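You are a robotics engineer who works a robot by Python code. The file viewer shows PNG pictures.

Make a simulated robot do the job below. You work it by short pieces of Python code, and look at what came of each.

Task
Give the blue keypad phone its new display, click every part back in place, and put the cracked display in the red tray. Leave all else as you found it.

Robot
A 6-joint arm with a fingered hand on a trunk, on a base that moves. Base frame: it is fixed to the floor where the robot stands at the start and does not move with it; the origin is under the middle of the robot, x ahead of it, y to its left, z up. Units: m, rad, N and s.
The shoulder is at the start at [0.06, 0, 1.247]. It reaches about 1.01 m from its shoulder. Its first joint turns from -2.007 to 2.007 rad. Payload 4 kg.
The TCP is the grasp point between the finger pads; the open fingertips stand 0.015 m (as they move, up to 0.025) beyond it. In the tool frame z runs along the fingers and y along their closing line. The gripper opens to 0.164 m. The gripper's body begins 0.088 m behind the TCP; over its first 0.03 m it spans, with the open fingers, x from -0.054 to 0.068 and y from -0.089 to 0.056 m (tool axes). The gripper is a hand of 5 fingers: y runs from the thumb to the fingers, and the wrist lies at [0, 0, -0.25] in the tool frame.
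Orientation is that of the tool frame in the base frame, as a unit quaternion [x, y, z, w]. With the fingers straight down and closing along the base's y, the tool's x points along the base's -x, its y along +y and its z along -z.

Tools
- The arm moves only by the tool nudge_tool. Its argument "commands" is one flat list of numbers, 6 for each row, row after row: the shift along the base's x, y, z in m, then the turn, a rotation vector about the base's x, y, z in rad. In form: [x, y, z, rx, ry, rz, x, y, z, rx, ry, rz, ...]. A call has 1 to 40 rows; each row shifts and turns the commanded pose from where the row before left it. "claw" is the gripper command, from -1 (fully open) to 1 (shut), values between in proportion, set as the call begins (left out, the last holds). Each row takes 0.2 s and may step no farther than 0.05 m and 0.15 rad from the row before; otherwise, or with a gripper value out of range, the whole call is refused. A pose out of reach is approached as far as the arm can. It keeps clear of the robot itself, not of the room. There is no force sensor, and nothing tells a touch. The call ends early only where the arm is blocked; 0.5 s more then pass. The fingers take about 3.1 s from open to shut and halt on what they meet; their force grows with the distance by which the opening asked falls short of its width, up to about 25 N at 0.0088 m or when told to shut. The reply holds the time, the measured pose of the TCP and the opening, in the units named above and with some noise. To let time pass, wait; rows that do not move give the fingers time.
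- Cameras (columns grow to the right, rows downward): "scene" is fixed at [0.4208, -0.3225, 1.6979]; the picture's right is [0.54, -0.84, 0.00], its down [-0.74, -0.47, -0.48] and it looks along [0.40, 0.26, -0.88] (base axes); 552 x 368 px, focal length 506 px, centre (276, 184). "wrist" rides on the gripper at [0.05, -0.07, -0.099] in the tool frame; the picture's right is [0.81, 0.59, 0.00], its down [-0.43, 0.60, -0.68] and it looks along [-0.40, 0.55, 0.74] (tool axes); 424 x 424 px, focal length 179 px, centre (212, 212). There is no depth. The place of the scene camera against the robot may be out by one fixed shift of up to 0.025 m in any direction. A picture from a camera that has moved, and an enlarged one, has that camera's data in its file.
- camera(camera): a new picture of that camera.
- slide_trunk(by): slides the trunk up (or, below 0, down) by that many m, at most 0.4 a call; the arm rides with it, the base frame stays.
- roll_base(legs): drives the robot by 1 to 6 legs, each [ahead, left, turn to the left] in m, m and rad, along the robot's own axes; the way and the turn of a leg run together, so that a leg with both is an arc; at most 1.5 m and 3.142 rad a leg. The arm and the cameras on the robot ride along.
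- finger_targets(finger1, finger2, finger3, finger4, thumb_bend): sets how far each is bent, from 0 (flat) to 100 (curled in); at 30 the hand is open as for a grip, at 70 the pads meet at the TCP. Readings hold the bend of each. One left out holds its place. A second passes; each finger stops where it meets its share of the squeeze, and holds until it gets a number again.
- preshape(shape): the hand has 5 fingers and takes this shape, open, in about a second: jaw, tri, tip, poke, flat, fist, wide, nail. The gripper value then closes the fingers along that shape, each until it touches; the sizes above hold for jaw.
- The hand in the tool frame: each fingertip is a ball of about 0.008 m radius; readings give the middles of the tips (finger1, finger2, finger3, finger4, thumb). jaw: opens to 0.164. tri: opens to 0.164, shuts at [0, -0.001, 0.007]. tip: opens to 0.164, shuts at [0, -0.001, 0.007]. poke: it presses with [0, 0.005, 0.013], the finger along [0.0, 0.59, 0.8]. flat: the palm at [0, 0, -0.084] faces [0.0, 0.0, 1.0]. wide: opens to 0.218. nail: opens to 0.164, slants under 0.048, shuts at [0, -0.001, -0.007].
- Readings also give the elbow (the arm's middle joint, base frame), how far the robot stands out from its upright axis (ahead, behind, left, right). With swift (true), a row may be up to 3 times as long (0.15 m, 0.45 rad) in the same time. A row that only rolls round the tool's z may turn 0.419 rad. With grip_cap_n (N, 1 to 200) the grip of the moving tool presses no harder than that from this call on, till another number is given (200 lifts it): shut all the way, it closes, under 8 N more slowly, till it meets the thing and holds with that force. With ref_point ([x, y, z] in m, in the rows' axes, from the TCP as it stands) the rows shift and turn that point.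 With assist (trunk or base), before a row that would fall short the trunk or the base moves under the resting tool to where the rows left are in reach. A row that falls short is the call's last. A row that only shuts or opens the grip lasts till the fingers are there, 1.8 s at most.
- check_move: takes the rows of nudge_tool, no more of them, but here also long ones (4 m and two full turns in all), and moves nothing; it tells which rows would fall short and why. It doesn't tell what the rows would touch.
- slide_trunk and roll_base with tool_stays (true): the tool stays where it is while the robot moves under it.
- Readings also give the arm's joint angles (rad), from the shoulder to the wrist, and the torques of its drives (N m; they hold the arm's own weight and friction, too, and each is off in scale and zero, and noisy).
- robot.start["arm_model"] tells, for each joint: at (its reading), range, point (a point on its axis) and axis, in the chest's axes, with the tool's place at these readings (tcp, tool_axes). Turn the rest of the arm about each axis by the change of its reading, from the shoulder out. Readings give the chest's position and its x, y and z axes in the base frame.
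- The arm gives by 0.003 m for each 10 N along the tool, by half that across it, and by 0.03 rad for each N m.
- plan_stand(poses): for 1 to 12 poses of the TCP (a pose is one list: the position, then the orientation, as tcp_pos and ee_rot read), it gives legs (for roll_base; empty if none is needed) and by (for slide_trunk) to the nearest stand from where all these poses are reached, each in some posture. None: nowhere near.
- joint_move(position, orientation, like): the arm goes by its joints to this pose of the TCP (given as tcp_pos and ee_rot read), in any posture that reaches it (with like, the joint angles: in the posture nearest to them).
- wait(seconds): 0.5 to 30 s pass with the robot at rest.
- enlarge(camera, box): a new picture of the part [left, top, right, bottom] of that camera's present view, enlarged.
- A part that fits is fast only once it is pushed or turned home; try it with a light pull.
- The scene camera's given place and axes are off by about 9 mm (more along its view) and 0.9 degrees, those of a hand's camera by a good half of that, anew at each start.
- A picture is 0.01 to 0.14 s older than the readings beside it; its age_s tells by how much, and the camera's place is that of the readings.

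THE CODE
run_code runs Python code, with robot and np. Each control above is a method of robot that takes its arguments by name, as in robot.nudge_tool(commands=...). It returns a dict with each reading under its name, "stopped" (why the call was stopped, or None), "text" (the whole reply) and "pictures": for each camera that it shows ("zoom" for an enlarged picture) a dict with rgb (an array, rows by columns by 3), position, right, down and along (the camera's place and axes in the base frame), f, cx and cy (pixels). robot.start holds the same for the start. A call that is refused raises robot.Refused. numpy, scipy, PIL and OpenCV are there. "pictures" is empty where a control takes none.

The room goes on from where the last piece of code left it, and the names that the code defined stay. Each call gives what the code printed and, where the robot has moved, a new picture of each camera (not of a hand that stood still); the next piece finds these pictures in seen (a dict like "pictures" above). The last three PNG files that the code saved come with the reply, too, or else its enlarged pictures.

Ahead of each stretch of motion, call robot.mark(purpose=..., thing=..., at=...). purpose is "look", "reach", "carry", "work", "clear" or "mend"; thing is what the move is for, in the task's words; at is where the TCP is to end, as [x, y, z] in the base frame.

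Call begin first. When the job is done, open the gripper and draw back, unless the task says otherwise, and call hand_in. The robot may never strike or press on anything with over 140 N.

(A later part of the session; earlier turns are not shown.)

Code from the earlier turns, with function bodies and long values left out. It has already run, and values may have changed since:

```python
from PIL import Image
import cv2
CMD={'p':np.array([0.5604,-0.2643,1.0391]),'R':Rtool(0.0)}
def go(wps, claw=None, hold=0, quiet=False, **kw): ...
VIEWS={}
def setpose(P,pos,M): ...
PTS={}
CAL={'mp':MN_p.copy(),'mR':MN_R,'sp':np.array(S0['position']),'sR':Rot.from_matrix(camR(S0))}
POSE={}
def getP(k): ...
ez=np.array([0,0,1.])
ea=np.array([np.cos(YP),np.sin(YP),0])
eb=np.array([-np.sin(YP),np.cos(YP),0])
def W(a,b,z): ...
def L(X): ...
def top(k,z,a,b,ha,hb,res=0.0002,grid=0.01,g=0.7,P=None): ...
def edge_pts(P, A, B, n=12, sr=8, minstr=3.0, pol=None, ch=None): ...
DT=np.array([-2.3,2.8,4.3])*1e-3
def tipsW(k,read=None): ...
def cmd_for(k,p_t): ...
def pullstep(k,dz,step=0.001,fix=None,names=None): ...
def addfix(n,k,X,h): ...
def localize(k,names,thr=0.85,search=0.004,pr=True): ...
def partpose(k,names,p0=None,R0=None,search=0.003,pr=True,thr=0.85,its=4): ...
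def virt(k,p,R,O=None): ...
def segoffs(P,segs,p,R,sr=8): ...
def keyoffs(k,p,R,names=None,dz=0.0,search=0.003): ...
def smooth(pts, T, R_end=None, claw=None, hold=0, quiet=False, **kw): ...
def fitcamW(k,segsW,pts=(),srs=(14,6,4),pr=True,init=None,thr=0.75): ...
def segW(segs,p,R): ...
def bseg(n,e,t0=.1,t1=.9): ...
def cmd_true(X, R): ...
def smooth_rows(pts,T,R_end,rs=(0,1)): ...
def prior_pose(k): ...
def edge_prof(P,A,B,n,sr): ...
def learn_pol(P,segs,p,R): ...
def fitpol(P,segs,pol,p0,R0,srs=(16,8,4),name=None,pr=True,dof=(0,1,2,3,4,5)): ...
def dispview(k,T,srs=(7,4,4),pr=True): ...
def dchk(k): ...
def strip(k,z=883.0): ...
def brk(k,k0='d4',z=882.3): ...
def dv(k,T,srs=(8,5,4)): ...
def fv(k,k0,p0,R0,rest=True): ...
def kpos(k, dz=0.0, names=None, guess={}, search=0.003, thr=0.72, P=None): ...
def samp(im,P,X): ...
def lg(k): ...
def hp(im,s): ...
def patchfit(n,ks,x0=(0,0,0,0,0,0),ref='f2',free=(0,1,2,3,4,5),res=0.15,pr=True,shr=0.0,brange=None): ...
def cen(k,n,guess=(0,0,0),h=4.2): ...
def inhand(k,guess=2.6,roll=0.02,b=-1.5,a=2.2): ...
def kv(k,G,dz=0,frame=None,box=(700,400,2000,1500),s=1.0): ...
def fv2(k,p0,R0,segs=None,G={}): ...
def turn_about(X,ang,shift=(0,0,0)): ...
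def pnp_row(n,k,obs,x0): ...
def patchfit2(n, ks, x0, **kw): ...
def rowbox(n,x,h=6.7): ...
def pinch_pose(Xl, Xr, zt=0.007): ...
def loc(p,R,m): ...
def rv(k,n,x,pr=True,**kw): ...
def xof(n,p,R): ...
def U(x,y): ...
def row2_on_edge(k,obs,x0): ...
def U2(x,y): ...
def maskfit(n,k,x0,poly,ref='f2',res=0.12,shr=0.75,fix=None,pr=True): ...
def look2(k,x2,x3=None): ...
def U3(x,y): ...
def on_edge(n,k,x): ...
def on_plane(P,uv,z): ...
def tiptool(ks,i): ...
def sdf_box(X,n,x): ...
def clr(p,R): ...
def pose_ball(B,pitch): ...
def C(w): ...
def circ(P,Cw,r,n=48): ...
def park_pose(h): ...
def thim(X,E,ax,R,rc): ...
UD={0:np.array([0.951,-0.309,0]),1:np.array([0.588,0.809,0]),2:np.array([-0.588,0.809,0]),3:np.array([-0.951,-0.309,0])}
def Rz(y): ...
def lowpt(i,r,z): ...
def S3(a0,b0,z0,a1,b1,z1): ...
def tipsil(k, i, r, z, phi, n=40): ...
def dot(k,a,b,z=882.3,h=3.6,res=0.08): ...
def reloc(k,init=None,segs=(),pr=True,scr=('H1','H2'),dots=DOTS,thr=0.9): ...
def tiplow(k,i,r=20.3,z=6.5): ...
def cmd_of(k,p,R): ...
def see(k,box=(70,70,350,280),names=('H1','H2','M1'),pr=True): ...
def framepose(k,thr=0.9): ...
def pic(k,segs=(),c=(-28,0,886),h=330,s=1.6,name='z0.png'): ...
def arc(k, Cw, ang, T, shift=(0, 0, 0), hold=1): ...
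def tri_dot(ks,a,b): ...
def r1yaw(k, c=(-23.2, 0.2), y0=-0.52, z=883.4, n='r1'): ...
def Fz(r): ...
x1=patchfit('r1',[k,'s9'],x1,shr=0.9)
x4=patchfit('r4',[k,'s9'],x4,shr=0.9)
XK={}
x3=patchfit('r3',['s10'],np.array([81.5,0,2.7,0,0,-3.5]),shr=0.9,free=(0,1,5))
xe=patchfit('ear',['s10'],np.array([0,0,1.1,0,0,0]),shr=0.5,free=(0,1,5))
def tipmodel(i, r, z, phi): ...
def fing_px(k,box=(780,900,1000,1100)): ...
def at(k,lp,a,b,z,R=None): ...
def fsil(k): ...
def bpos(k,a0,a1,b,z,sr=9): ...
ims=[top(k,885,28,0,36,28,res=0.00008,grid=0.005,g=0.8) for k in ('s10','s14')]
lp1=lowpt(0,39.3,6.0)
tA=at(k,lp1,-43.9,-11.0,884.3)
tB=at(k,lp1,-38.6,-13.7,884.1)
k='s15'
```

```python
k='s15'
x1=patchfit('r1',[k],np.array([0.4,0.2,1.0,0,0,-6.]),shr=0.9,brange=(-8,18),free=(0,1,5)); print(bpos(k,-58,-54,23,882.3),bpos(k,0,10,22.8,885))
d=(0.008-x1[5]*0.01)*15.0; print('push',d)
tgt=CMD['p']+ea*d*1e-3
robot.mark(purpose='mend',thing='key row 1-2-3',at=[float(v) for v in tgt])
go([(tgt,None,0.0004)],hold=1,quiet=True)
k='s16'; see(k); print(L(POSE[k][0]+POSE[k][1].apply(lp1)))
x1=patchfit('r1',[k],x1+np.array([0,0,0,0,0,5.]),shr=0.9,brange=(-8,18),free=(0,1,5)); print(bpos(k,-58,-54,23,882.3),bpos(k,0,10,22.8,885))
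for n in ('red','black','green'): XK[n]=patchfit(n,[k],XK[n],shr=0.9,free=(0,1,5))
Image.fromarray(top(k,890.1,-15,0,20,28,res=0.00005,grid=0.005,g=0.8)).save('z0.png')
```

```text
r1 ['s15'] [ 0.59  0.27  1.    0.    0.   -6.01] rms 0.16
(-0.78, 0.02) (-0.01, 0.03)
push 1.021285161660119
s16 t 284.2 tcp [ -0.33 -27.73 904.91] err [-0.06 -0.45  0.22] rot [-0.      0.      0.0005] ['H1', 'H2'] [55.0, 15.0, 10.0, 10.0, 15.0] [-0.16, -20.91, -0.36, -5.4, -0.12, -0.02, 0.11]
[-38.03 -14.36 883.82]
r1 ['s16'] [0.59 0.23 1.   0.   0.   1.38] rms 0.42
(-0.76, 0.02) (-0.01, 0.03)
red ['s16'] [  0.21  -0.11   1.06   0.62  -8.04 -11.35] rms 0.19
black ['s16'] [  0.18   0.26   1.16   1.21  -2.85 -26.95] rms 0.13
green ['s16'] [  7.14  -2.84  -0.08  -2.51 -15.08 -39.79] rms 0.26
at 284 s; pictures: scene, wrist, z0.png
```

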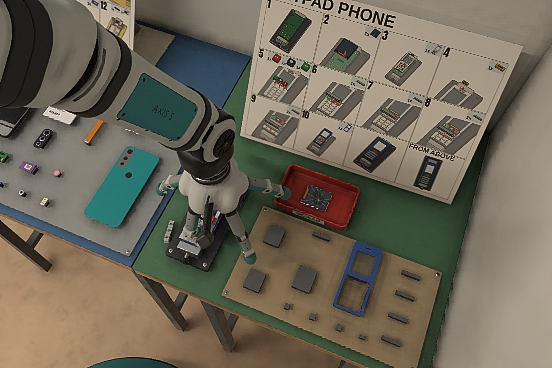

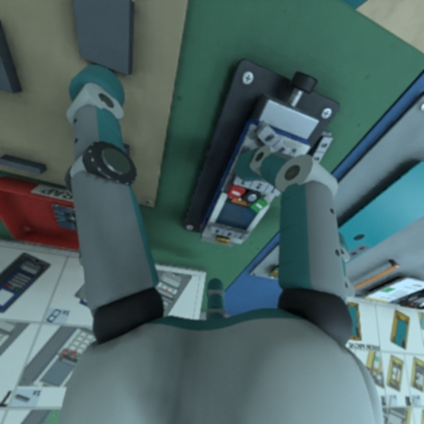

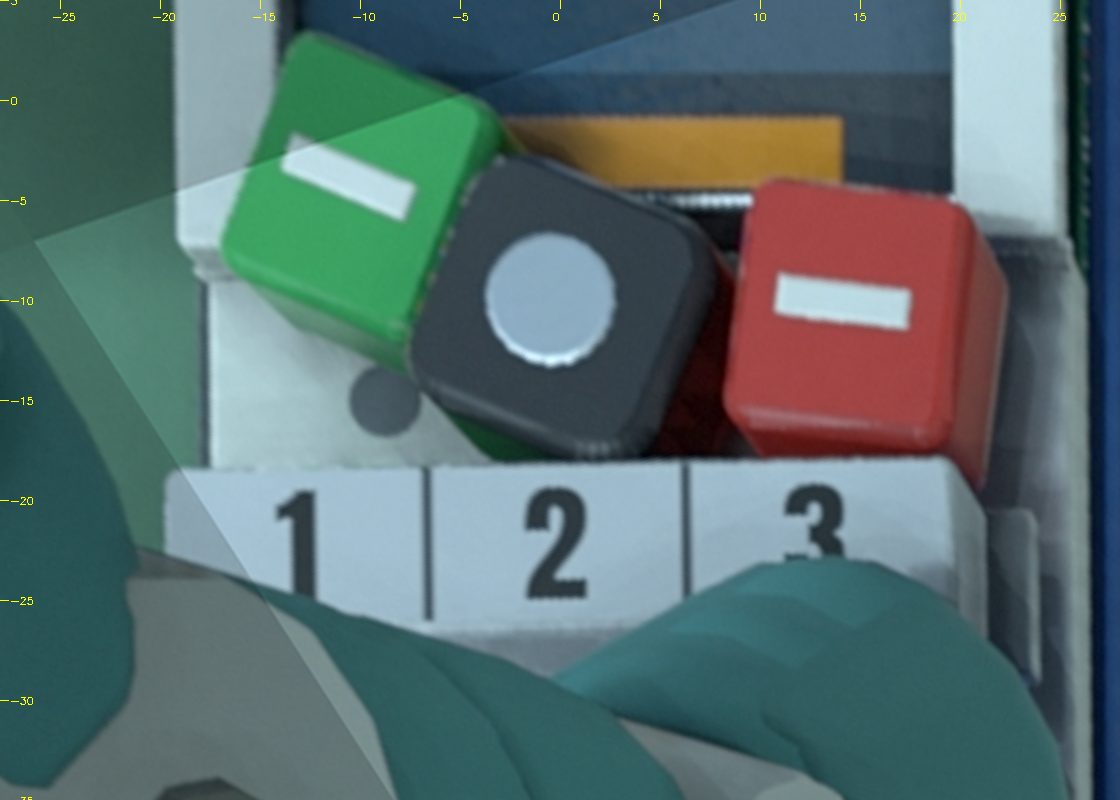

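```python
k='s16'
tA=at(k,lp1,-75.5,-10.2,884.3); tB=at(k,lp1,-69.3,-13.3,884.2)
robot.mark(purpose='mend',thing='key row *-0-#',at=[float(v) for v in tB])
go([(CMD['p']-ea*0.002,None,0.001)],quiet=True)
smooth([CMD['p']-ea*0.001+ez*0.009,at(k,lp1,-57,-12,897),tA+ez*0.009,tA],2.4,quiet=True)
go([(tB,None,0.0009)],hold=1,quiet=True)
k='s17'; see(k); print(L(POSE[k][0]+POSE[k][1].apply(lp1)),framepose(k))
x1=patchfit('r1',[k],x1,shr=0.9)
x4=patchfit('r4',[k],np.array([0.4,0.2,1.0,0,0,-6.]),shr=0.9,brange=(-8,18),free=(0,1,5)); print(bpos(k,-42,-32,23,882.3),bpos(k,0,10,22.8,885))
Image.fromarray(top(k,890.1,-30,0,36,28,res=0.00006,grid=0.005,g=0.8)).save('z0.png')
```

```text
s17 t 289.6 tcp [-30.97 -26.08 905.71] err [ 0.07 -0.01 -0.02] rot [-0.0001 -0.      0.0003] ['H1', 'H2'] [55.0, 15.0, 10.0, 10.0, 15.0] [-0.26, -19.02, -0.69, -5.37, -0.15, 0.08, 0.16]
[-68.72 -12.72 884.7 ] (array([ 0.256, -0.248,  0.006]), 5, array([-36.9 ,  -2.72,   0.27,  -0.46]))
r1 ['s17'] [0.7  0.19 1.09 0.21 0.84 1.93] rms 0.17
r4 ['s17'] [ 0.64  0.44  1.    0.    0.   -3.5 ] rms 0.4
(-0.52, 0.03) (-0.08, 0.03)
at 290 s; pictures: scene, wrist, z0.png
```

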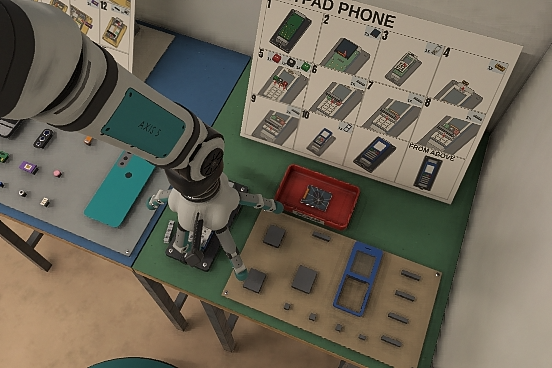

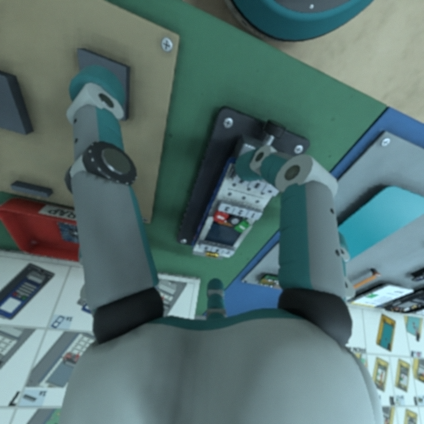

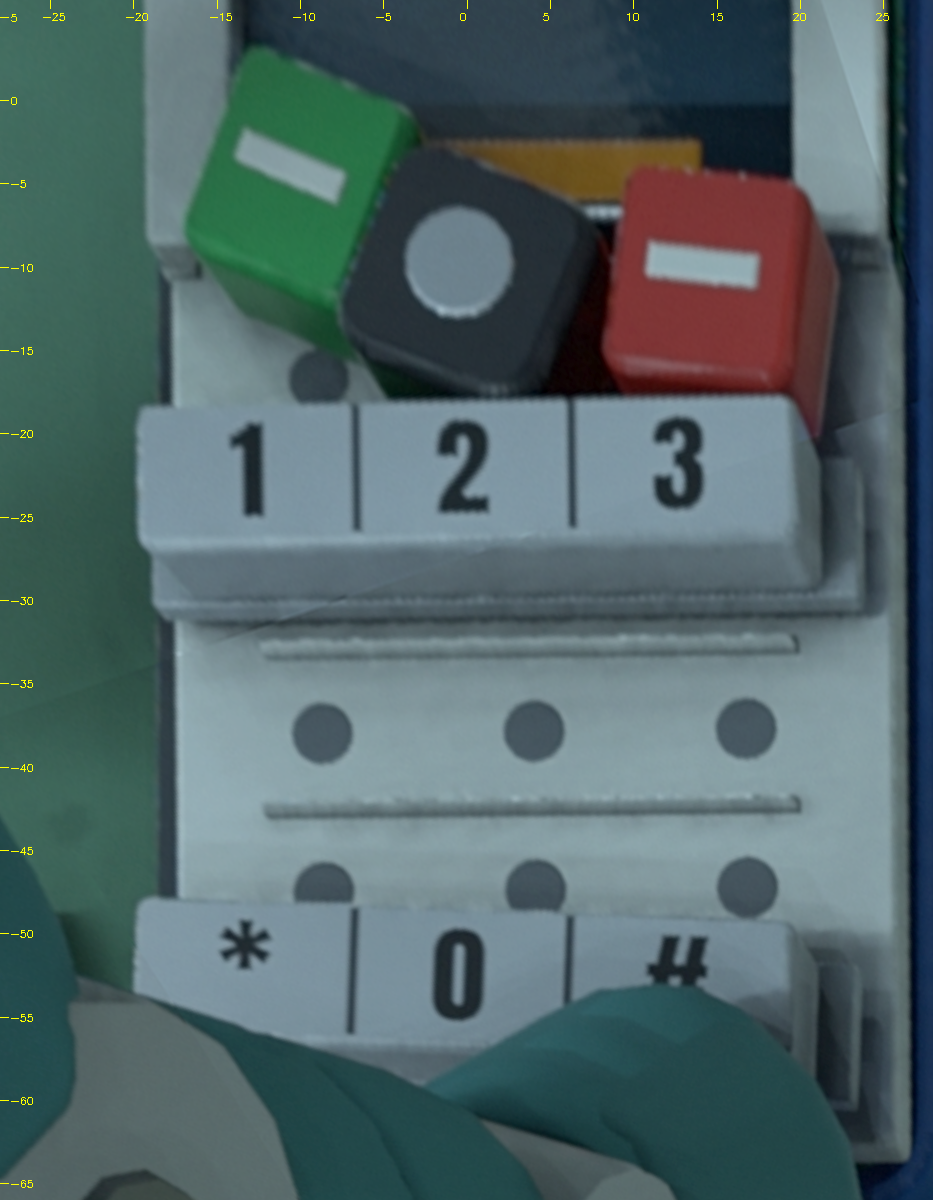

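```python
tgt=CMD['p']+ea*0.00065
robot.mark(purpose='mend',thing='key row *-0-#',at=[float(v) for v in tgt])
go([(tgt,None,0.0004)],hold=1,quiet=True)
k='s17'
tA=at(k,lp1,-38.5,-34.5,879.8)
robot.mark(purpose='work',thing='key frame',at=[float(v) for v in tA])
go([(CMD['p']-ea*0.002,None,0.001)],quiet=True)
smooth([at(k,lp1,-70,-28,885),at(k,lp1,-58,-38,884),at(k,lp1,-42,-37,881),tA],2.4,hold=1,quiet=True)
k='s18'; see(k); print(L(POSE[k][0]+POSE[k][1].apply(lp1)),framepose(k),VIEWS[k]['read']['fingertips'][0])
print(bpos(k,-42,-32,23,882.3),bpos(k,0,10,22.8,885))
tB=at(k,lp1,-38.5,-29.7,879.6)
go([(tB,None,0.001)],hold=1,quiet=True)
k='s19'; see(k); print(L(POSE[k][0]+POSE[k][1].apply(lp1)),framepose(k),VIEWS[k]['read']['fingertips'][0])
print(bpos(k,-42,-32,23,882.3),bpos(k,0,10,22.8,885))
ims=[top(k,882.3,-30,0,36,34,res=0.00009,grid=0.005,g=0.8) for k in ('s18','s19')]
Image.fromarray(np.hstack(ims)).save('z0.png')
```

```text
s18 t 293.7 tcp [ -1.25 -48.1  899.96] err [0.68 0.26 0.12] rot [ 0.     -0.     -0.0001] ['H1'] [55.0, 15.0, 10.0, 10.0, 15.0] [0.33, -20.98, -0.86, -5.24, -0.04, -0.03, 0.13]
[-38.99 -34.73 878.94] [] [0.037, -0.012, 0.0058]
(-0.04, 1.33) None
s19 t 295.2 tcp [ -0.86 -43.05 901.27] err [0.22 0.62 1.12] rot [0.0002 0.0001 0.0006] ['H1', 'H2'] [55.0, 15.0, 10.0, 10.0, 15.0] [-0.14, -21.0, -0.38, -5.28, -0.17, -0.01, 0.19]
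[-38.55 -29.68 880.18] [] [0.037, -0.012, 0.0058]
(-0.07, 0.85) (-0.12, 0.27)
at 295 s; pictures: scene, wrist, z0.png
```

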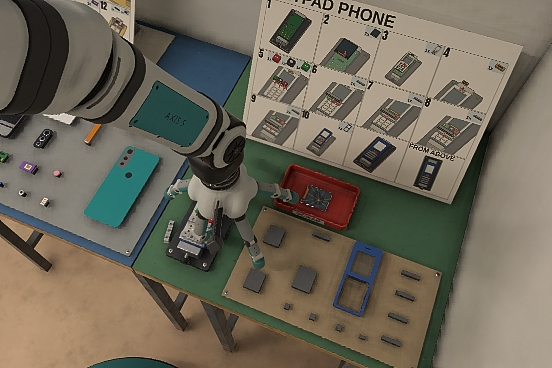

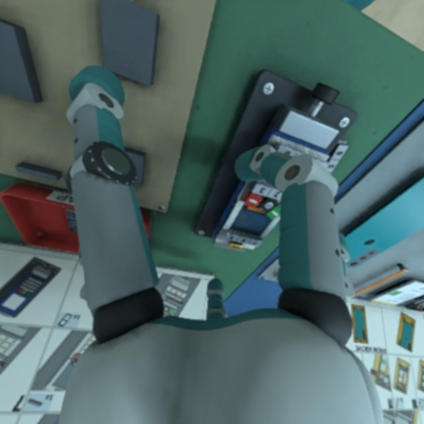

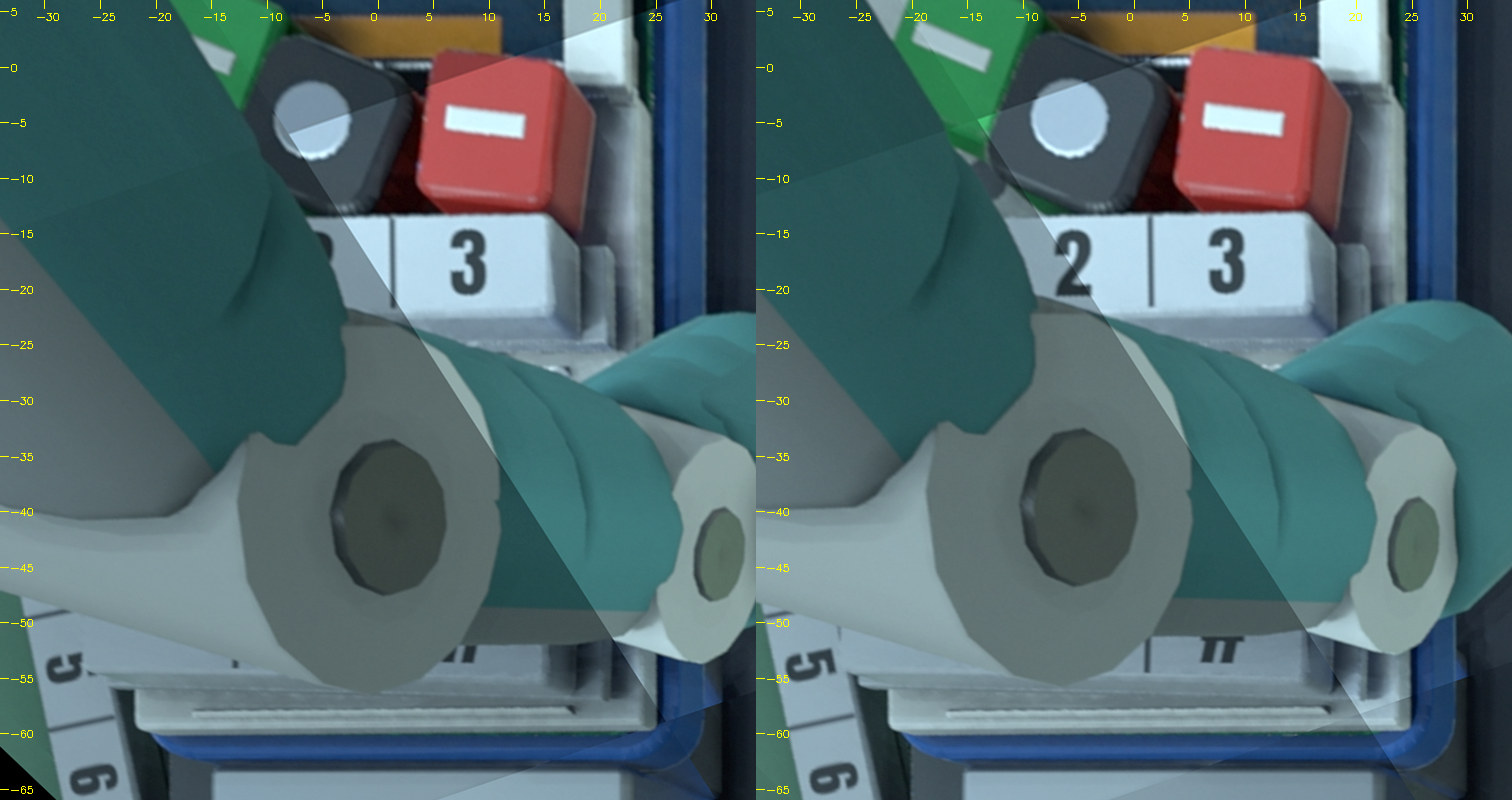

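```python
tgt=CMD['p']+eb*0.0013-ez*0.0005
robot.mark(purpose='work',thing='key frame',at=[float(v) for v in tgt])
go([(tgt,None,0.0005)],hold=1,quiet=True)
k='s20'; see(k); print(L(POSE[k][0]+POSE[k][1].apply(lp1)),VIEWS[k]['read']['fingertips'][0])
for k in ('s17','s18','s19','s20'): print(k,bpos(k,-59,-56.5,22.3,882.3,sr=6),bpos(k,2,12,-17.8,885),bpos(k,18,28,-17.8,885),bpos(k,53,58,23,882.3))
def shift(k1,k2,box):
    a=lg(k1)[box[1]:box[3],box[0]:box[2]]; b=lg(k2)[box[1]:box[3],box[0]:box[2]]
    return np.round(cv2.phaseCorrelate(a,b,cv2.createHanningWindow(a.shape[::-1],cv2.CV_32F))[0],2)
print([shift('s18',k,(1060,470,1200,580)) for k in ('s19','s20')])
ims=[top(k,882.3,-57,0,7,30,res=0.00004,grid=0.002,g=0.8) for k in ('s18','s19','s20')]
Image.fromarray(np.vstack(ims)).save('z0.png')
```

```text
s20 t 296.1 tcp [ -1.2  -41.6  900.42] err [ 0.36  0.22 -0.22] rot [-0.0001 -0.0001  0.0007] ['H1', 'H2'] [55.0, 15.0, 10.0, 10.0, 15.0] [0.4, -20.89, -0.56, -5.68, -0.12, -0.01, 0.11]
[-38.94 -28.26 879.41] [0.037, -0.012, 0.0058]
s17 None (0.02, 0.02) (0.14, 0.04) (0.42, 0.01)
s18 (-0.38, 0.02) (-0.29, 0.02) (-0.14, 0.04) (0.02, 0.02)
s19 (-0.14, 0.01) (-0.12, 0.02) (0.06, 0.04) (0.53, 0.01)
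s20 (-0.1, 0.02) (-0.14, 0.02) (0.03, 0.04) (0.37, 0.02)
[array([0.  , 0.02]), array([ 0.04, -0.01])]
at 296 s; pictures: scene, wrist, z0.png
```

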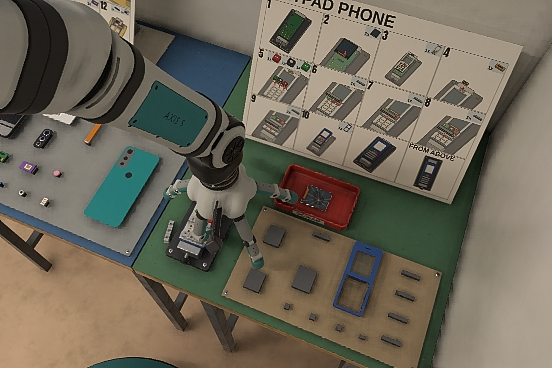

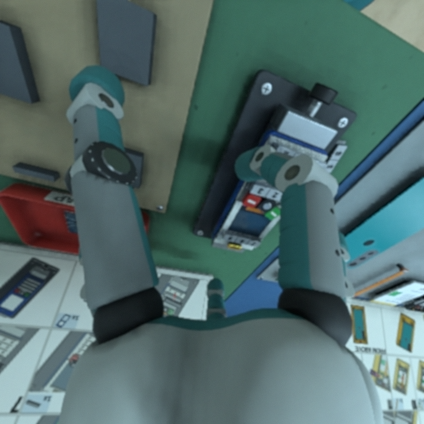

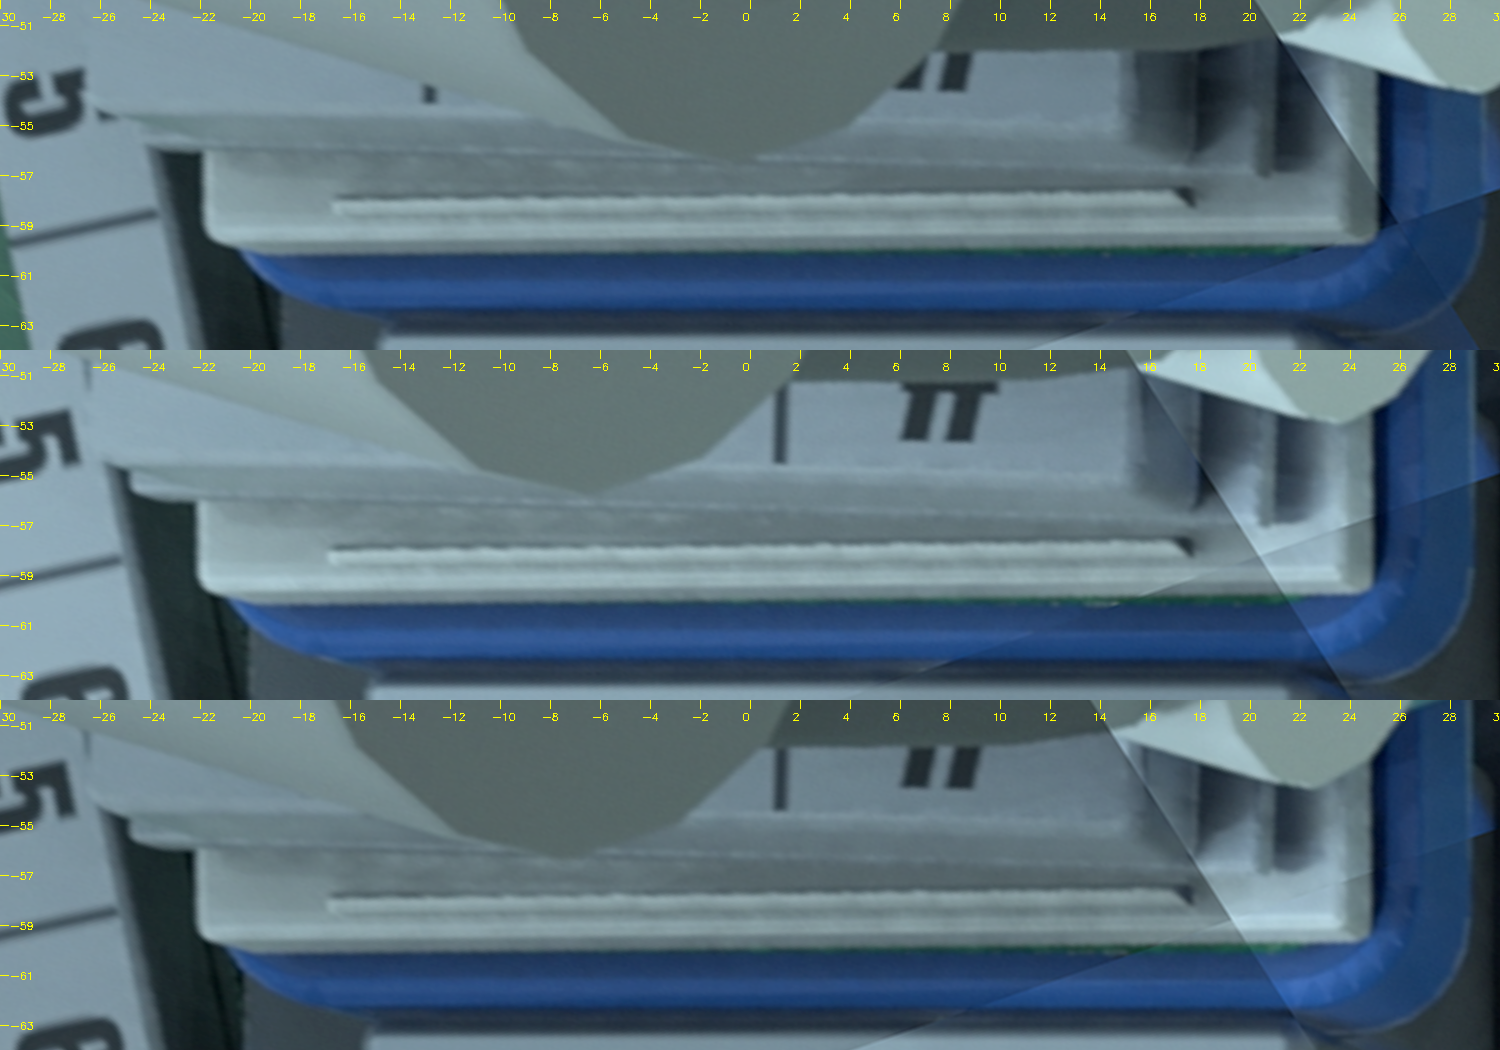

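```python
p1=CMD['p']-ez*0.0008; tgt=p1+eb*0.0008
robot.mark(purpose='work',thing='key frame',at=[float(v) for v in tgt])
go([(p1,None,0.0008),(tgt,None,0.0004)],hold=1,quiet=True)
k='s21'; see(k); print(L(POSE[k][0]+POSE[k][1].apply(lp1)),VIEWS[k]['read']['fingertips'][0])
for k in ('s20','s21'): print(k,bpos(k,-59,-56.5,22.3,882.3,sr=9),bpos(k,2,12,-17.8,885),bpos(k,18,28,-17.8,885),bpos(k,53,58,23,882.3))
print([shift('s18',k,(1060,470,1200,580)) for k in ('s20','s21')])
ims=[top(k,882.3,-57,0,7,30,res=0.00004,grid=0.002,g=0.8) for k in ('s20','s21')]
Image.fromarray(np.vstack(ims)).save('z0.png')
```

```text
s21 t 297.0 tcp [ -1.52 -40.49 899.67] err [ 0.62 -0.64  0.27] rot [-0.     -0.      0.0007] ['H1', 'H2'] [55.0, 15.0, 10.0, 10.0, 15.0] [-0.22, -21.26, -0.42, -5.34, -0.24, -0.07, 0.19]
[-39.22 -27.13 878.57] [0.037, -0.012, 0.0058]
s20 (-0.1, 0.02) (-0.14, 0.02) (0.03, 0.04) (0.37, 0.02)
s21 (0.56, 0.01) (0.21, 0.01) (0.3, 0.02) (0.59, 0.02)
[array([ 0.04, -0.01]), array([-0.07,  0.05])]
at 297 s; pictures: scene, wrist, z0.png
```

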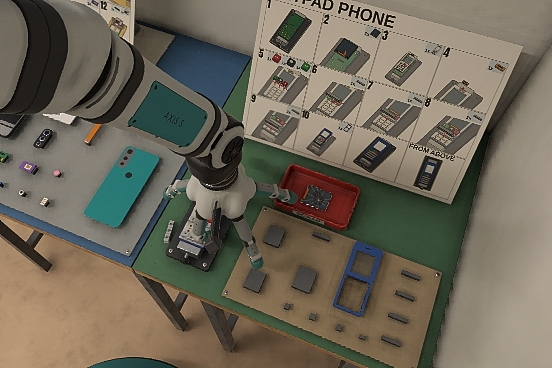

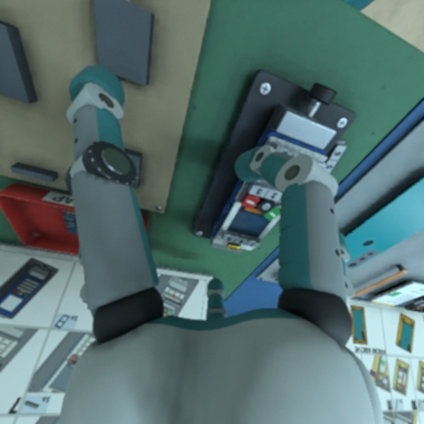

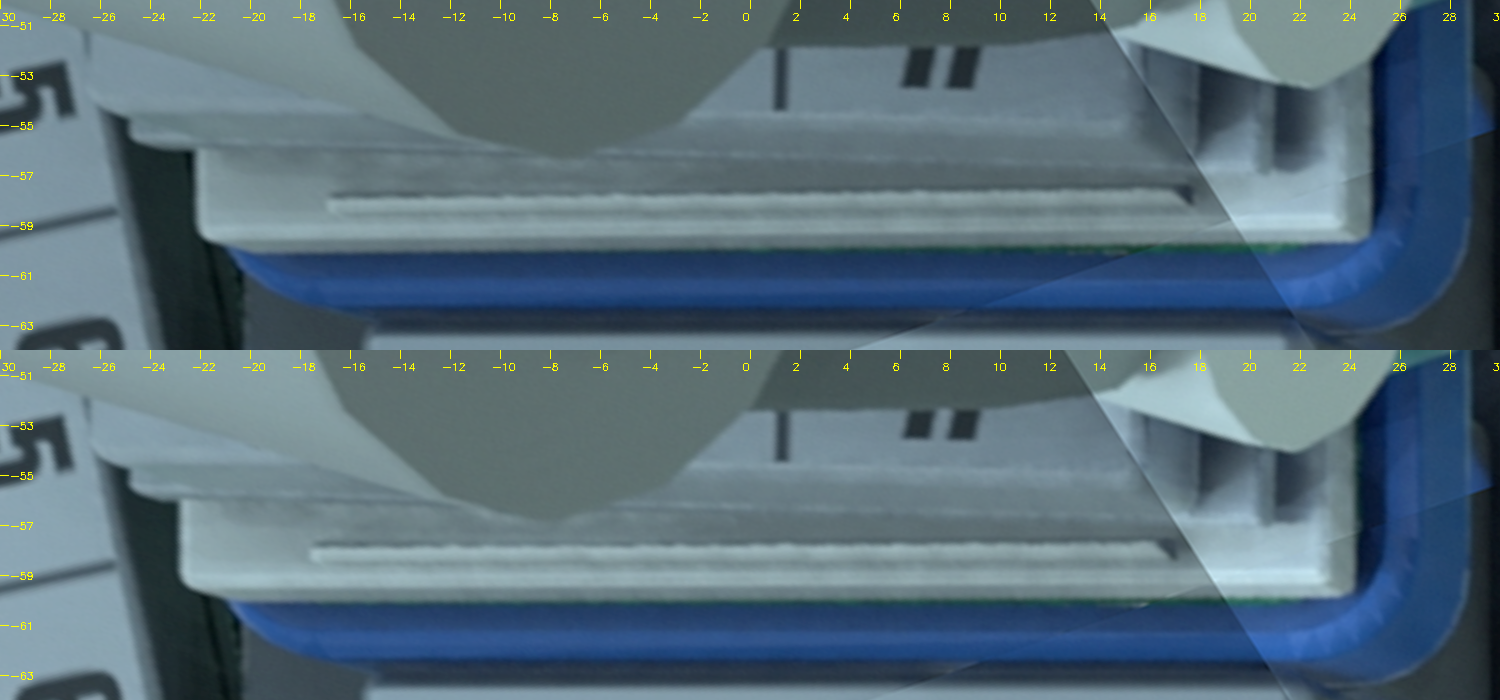

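```python
S=robot.camera(camera='scene')['pictures']['scene']; Ssc=setpose(S,CAL['sp'],CAL['sR'].as_matrix())
print([on_plane(Ssc,np.array(u),850).tolist() for u in [(240,139),(449,202)]])
bl1=UD[0]*0.0393+np.array([0,0,0.006])+DT
k='s21'; print(L(POSE[k][0]+POSE[k][1].apply(bl1)))
tA=at(k,bl1,15,-35.0,887.3)
robot.mark(purpose='work',thing='key frame',at=[float(v) for v in tA])
go([(CMD['p']-eb*0.003,None,0.001)],quiet=True)
smooth([at(k,bl1,-28,-38,889),at(k,bl1,5,-38.5,888),tA],2.2,hold=1,quiet=True)
k='s22'; see(k,box=(70,20,350,280),names=('H1','H2','H3')); print(L(POSE[k][0]+POSE[k][1].apply(bl1)),VIEWS[k]['read']['fingertips'][0])
print(bpos(k,24,31,-17.8,885),bpos(k,24,31,22.8,885),bpos(k,53,58,23,882.3))
pic(k,c=(15,0,885),h=380,s=1.4)
```

```text
[[182.72, 19.93, 850.0], [202.99, -394.93, 850.0]]
[-35.67 -28.18 889.37]
s22 t 300.5 tcp [ 49.85 -47.09 897.22] err [0.16 0.64 0.34] rot [ 0.0001 -0.      0.    ] ['H3'] [55.0, 15.0, 10.0, 10.0, 15.0] [0.15, -23.14, -0.62, -6.01, -0.07, -0.04, 0.11]
[ 15.69 -34.76 887.  ] [0.037, -0.012, 0.0058]
(0.42, 0.01) (0.18, 0.77) None
at 301 s; pictures: scene, wrist, z0.png
```

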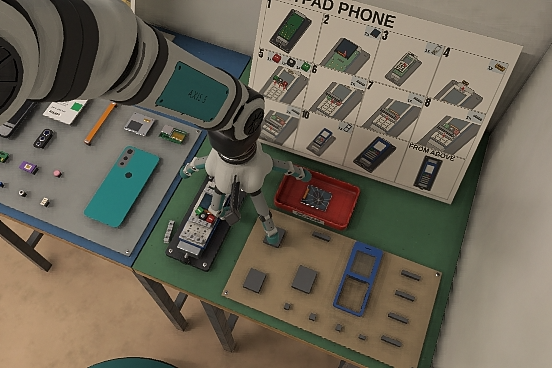

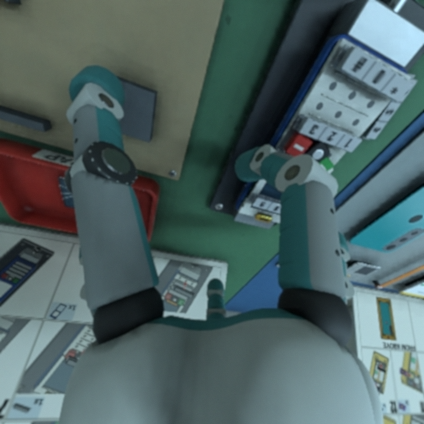

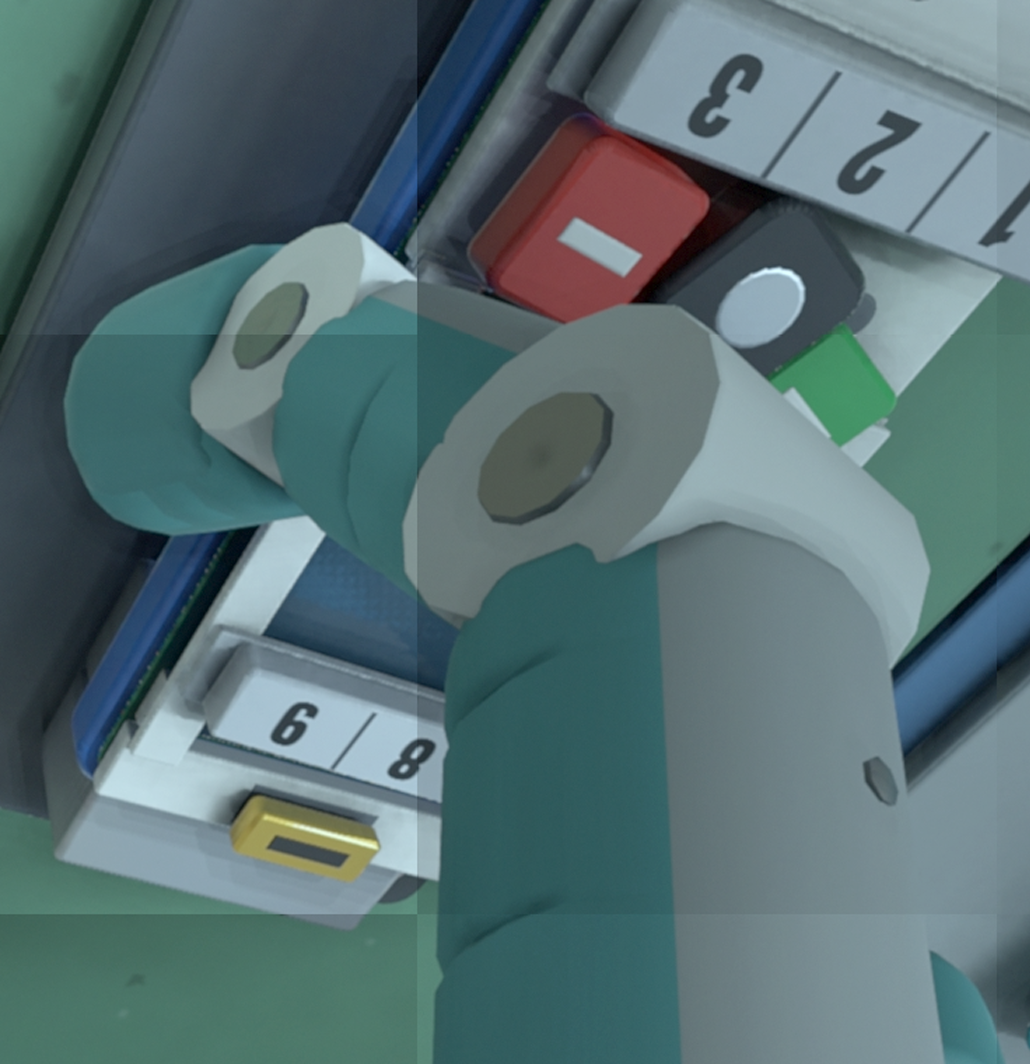

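```python
BX_=(140,0,424,280)
see('s22',box=BX_,names=('H1','H2','H3')); print(framepose('s22'))
tB=at('s22',bl1,15.5,-30.7,887.0)
robot.mark(purpose='work',thing='key frame',at=[float(v) for v in tB])
go([(tB,None,0.0009)],hold=1,quiet=True)
k='s23'; see(k,box=BX_,names=('H1','H2','H3')); print(L(POSE[k][0]+POSE[k][1].apply(bl1)),VIEWS[k]['read']['fingertips'][0],framepose(k))
print(shift('s22','s23',(640,890,780,1000)))
for k in ('s22','s23'): print(k,bpos(k,24,31,-17.8,885),bpos(k,-58,-30,23,882.3),bpos(k,-20,-5,-23,882.3,sr=6))
ims=[top(k,882.3,-5,0,66,32,res=0.00011,grid=0.005,g=0.8) for k in ('s22','s23')]
Image.fromarray(np.hstack(ims)).save('z0.png')
```

```text
s22 t 300.5 tcp [ 49.93 -47.1  897.28] err [0.24 0.64 0.4 ] rot [ 0.0001 -0.      0.    ] ['H3'] [55.0, 15.0, 10.0, 10.0, 15.0] [0.15, -23.14, -0.62, -6.01, -0.07, -0.04, 0.11]
(array([ 0.34 ,  0.271, -0.   ]), 4, array([-35.4 ,  -3.4 ,   0.34,   0.27]))
s23 t 301.8 tcp [ 49.89 -43.14 897.66] err [ 1.2  -0.09  0.92] rot [ 0.     -0.0001 -0.    ] ['H3'] [55.0, 15.0, 10.0, 10.0, 15.0] [0.06, -23.23, -0.51, -6.16, -0.17, -0.06, 0.16]
[ 15.76 -30.8  887.36] [0.037, -0.012, 0.0058] (array([ 0.359,  0.119, -0.   ]), 4, array([-35.4 ,  -3.4 ,   0.36,   0.13]))
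[0.01 0.02]
s22 (0.44, 0.01) (0.12, 0.04) None
s23 (0.38, 0.01) (-0.08, 0.04) None
at 302 s; pictures: scene, wrist, z0.png
```

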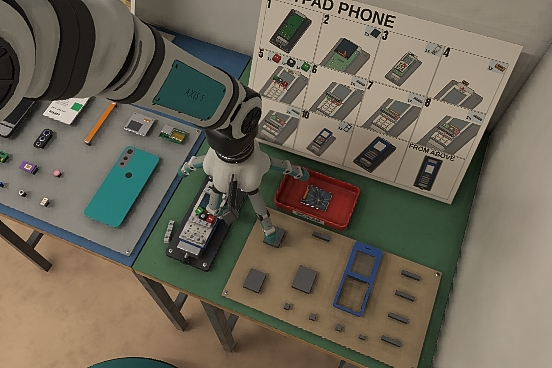

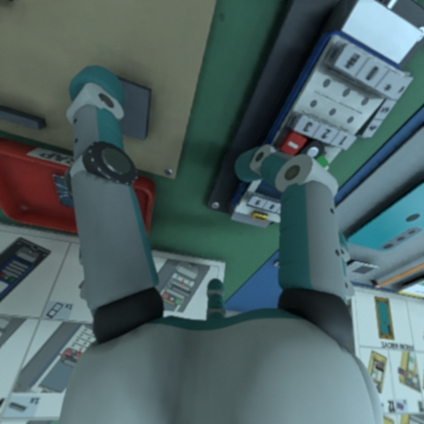

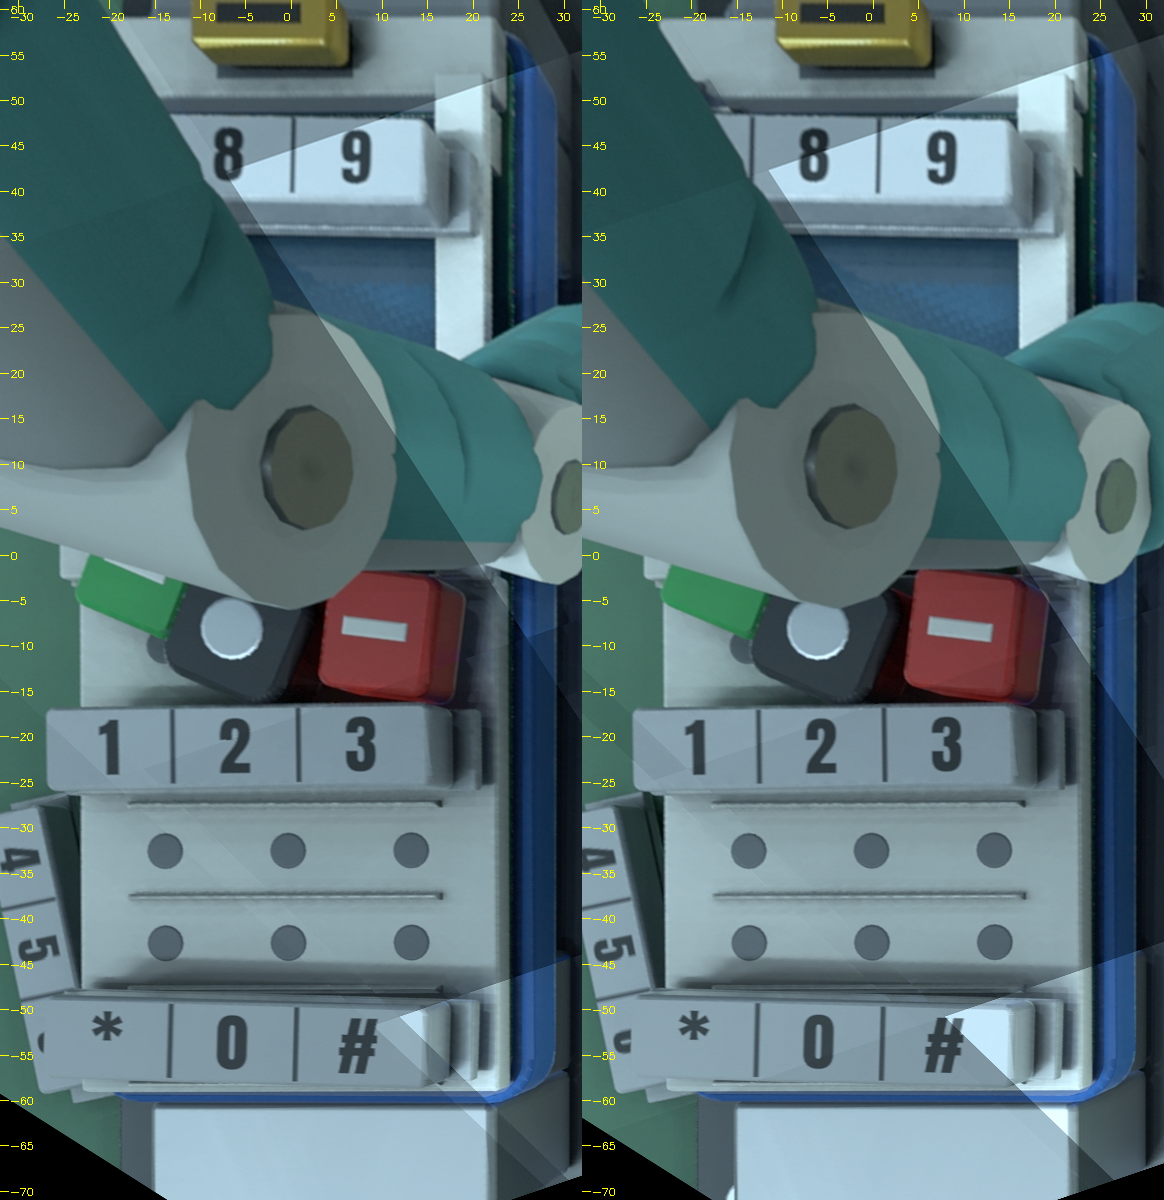

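```python
def rel(k,k0,boxes):
    # shift (a,b) in mm of patches between two views, in the plane z
    out=[]
    for a,b,z,ha,hb in boxes:
        A=np.log(top(k0,z,a,b,ha,hb,res=0.00005,grid=0,g=1).astype(np.float32).mean(2)+10); B=np.log(top(k,z,a,b,ha,hb,res=0.00005,grid=0,g=1).astype(np.float32).mean(2)+10)
        A=hp(cv2.GaussianBlur(A,(0,0),2),20); B=hp(cv2.GaussianBlur(B,(0,0),2),20); m=50
        c=cv2.matchTemplate(B,A[m:-m,m:-m],cv2.TM_CCOEFF_NORMED); i,j=np.unravel_index(c.argmax(),c.shape)
        out.append((round(-(i-m)*0.05,2),round(-(j-m)*0.05,2),round(float(c.max()),2)))
    return [tuple(float(v) for v in o) for o in out]
BOXES=[(-33,13.6,882.3,5.5,5.5),(-33,-13.6,882.3,5.5,5.5),(37.5,-13,891.7,6,6),(-59.5,-23,880,5,6),(54.85,-0.4,887,6,8),(-22.5,-13,890.1,6,6)]
tgt=CMD['p']+eb*0.0015
robot.mark(purpose='work',thing='key frame',at=[float(v) for v in tgt])
go([(tgt,None,0.0005)],hold=1,quiet=True)
k='s24'; see(k,box=BX_,names=('H1','H2','H3')); print(L(POSE[k][0]+POSE[k][1].apply(bl1)),VIEWS[k]['read']['fingertips'][0],framepose(k))
print(shift('s22','s24',(640,890,780,1000))); print(rel('s23','s22',BOXES)); print(rel('s24','s22',BOXES))
pic(k,c=(15,0,885),h=380,s=1.2)
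```

```text
s24 t 303.0 tcp [ 49.41 -41.64 898.01] err [0.16 1.13 0.42] rot [ 0.0001 -0.      0.0001] ['H3'] [55.0, 15.0, 10.0, 10.0, 15.0] [0.68, -22.51, -0.58, -6.44, -0.06, 0.03, 0.1]
[ 15.25 -29.31 887.79] [0.037, -0.0118, 0.0059] (array([0.005, 0.885, 0.004]), 4, array([-35.4 ,  -3.4 ,   0.02,   0.75]))
[-1.09  0.55]
[(0.0, -0.15, 0.99), (0.0, -0.1, 1.0), (-0.1, -0.05, 0.98), (0.1, -0.1, 0.97), (-0.05, -0.05, 1.0), (-0.05, -0.15, 1.0)]
[(-0.4, 0.55, 1.0), (-0.3, 0.45, 1.0), (-0.05, 0.7, 0.98), (-0.35, 0.35, 0.97), (0.0, 0.2, 1.0), (-0.2, 0.15, 1.0)]
at 303 s; pictures: scene, wrist, z0.png
```

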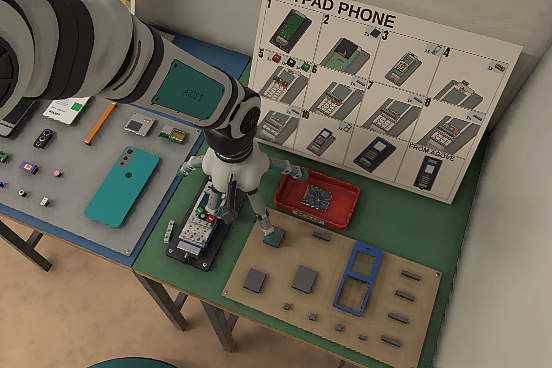

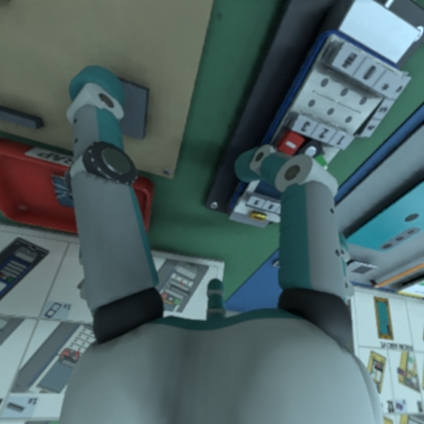

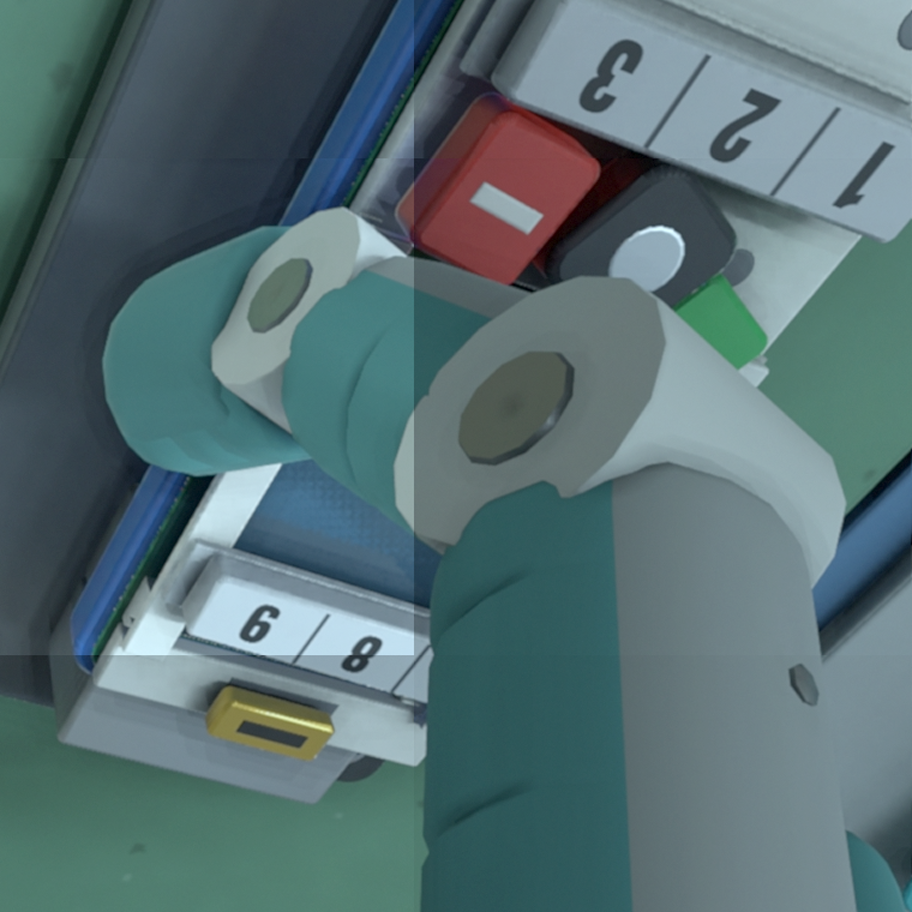

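```python
p1=CMD['p']+eb*0.0005; tgt=p1+ez*0.0022+eb*0.0005
robot.mark(purpose='work',thing='key frame',at=[float(v) for v in tgt])
go([(p1,None,0.0005),(tgt,None,0.0005)],hold=1,quiet=True)
k='s25'; see(k,box=BX_,names=('H1','H2','H3')); print(L(POSE[k][0]+POSE[k][1].apply(bl1)),VIEWS[k]['read']['fingertips'][0],framepose(k))
print(shift('s22',k,(640,890,780,1000))); print(rel('s24','s22',BOXES)); print(rel(k,'s22',BOXES))
ims=[top(k,882.3,-5,0,66,32,res=0.00011,grid=0.005,g=0.8) for k in ('s24','s25')]
Image.fromarray(np.hstack(ims)).save('z0.png')
```

```text
s25 t 304.9 tcp [ 49.77 -40.   899.26] err [1.05 0.48 0.97] rot [ 0.     -0.0001  0.    ] ['H3'] [55.0, 15.0, 10.0, 10.0, 14.0] [0.26, -22.42, -0.7, -6.52, -0.08, 0.02, 0.13]
[ 15.61 -27.67 889.04] [0.0377, -0.0104, 0.0062] []
[19.3   1.28]
[(-0.4, 0.55, 1.0), (-0.3, 0.45, 1.0), (-0.05, 0.7, 0.98), (-0.35, 0.35, 0.97), (0.0, 0.2, 1.0), (-0.2, 0.15, 1.0)]
[(-0.15, 2.5, 0.97), (0.3, 2.5, 0.92), (-0.05, 1.55, 0.21), (0.35, 2.4, 0.66), (-0.1, -0.1, 1.0), (0.1, -0.05, 1.0)]
at 305 s; pictures: scene, wrist, z0.png
```

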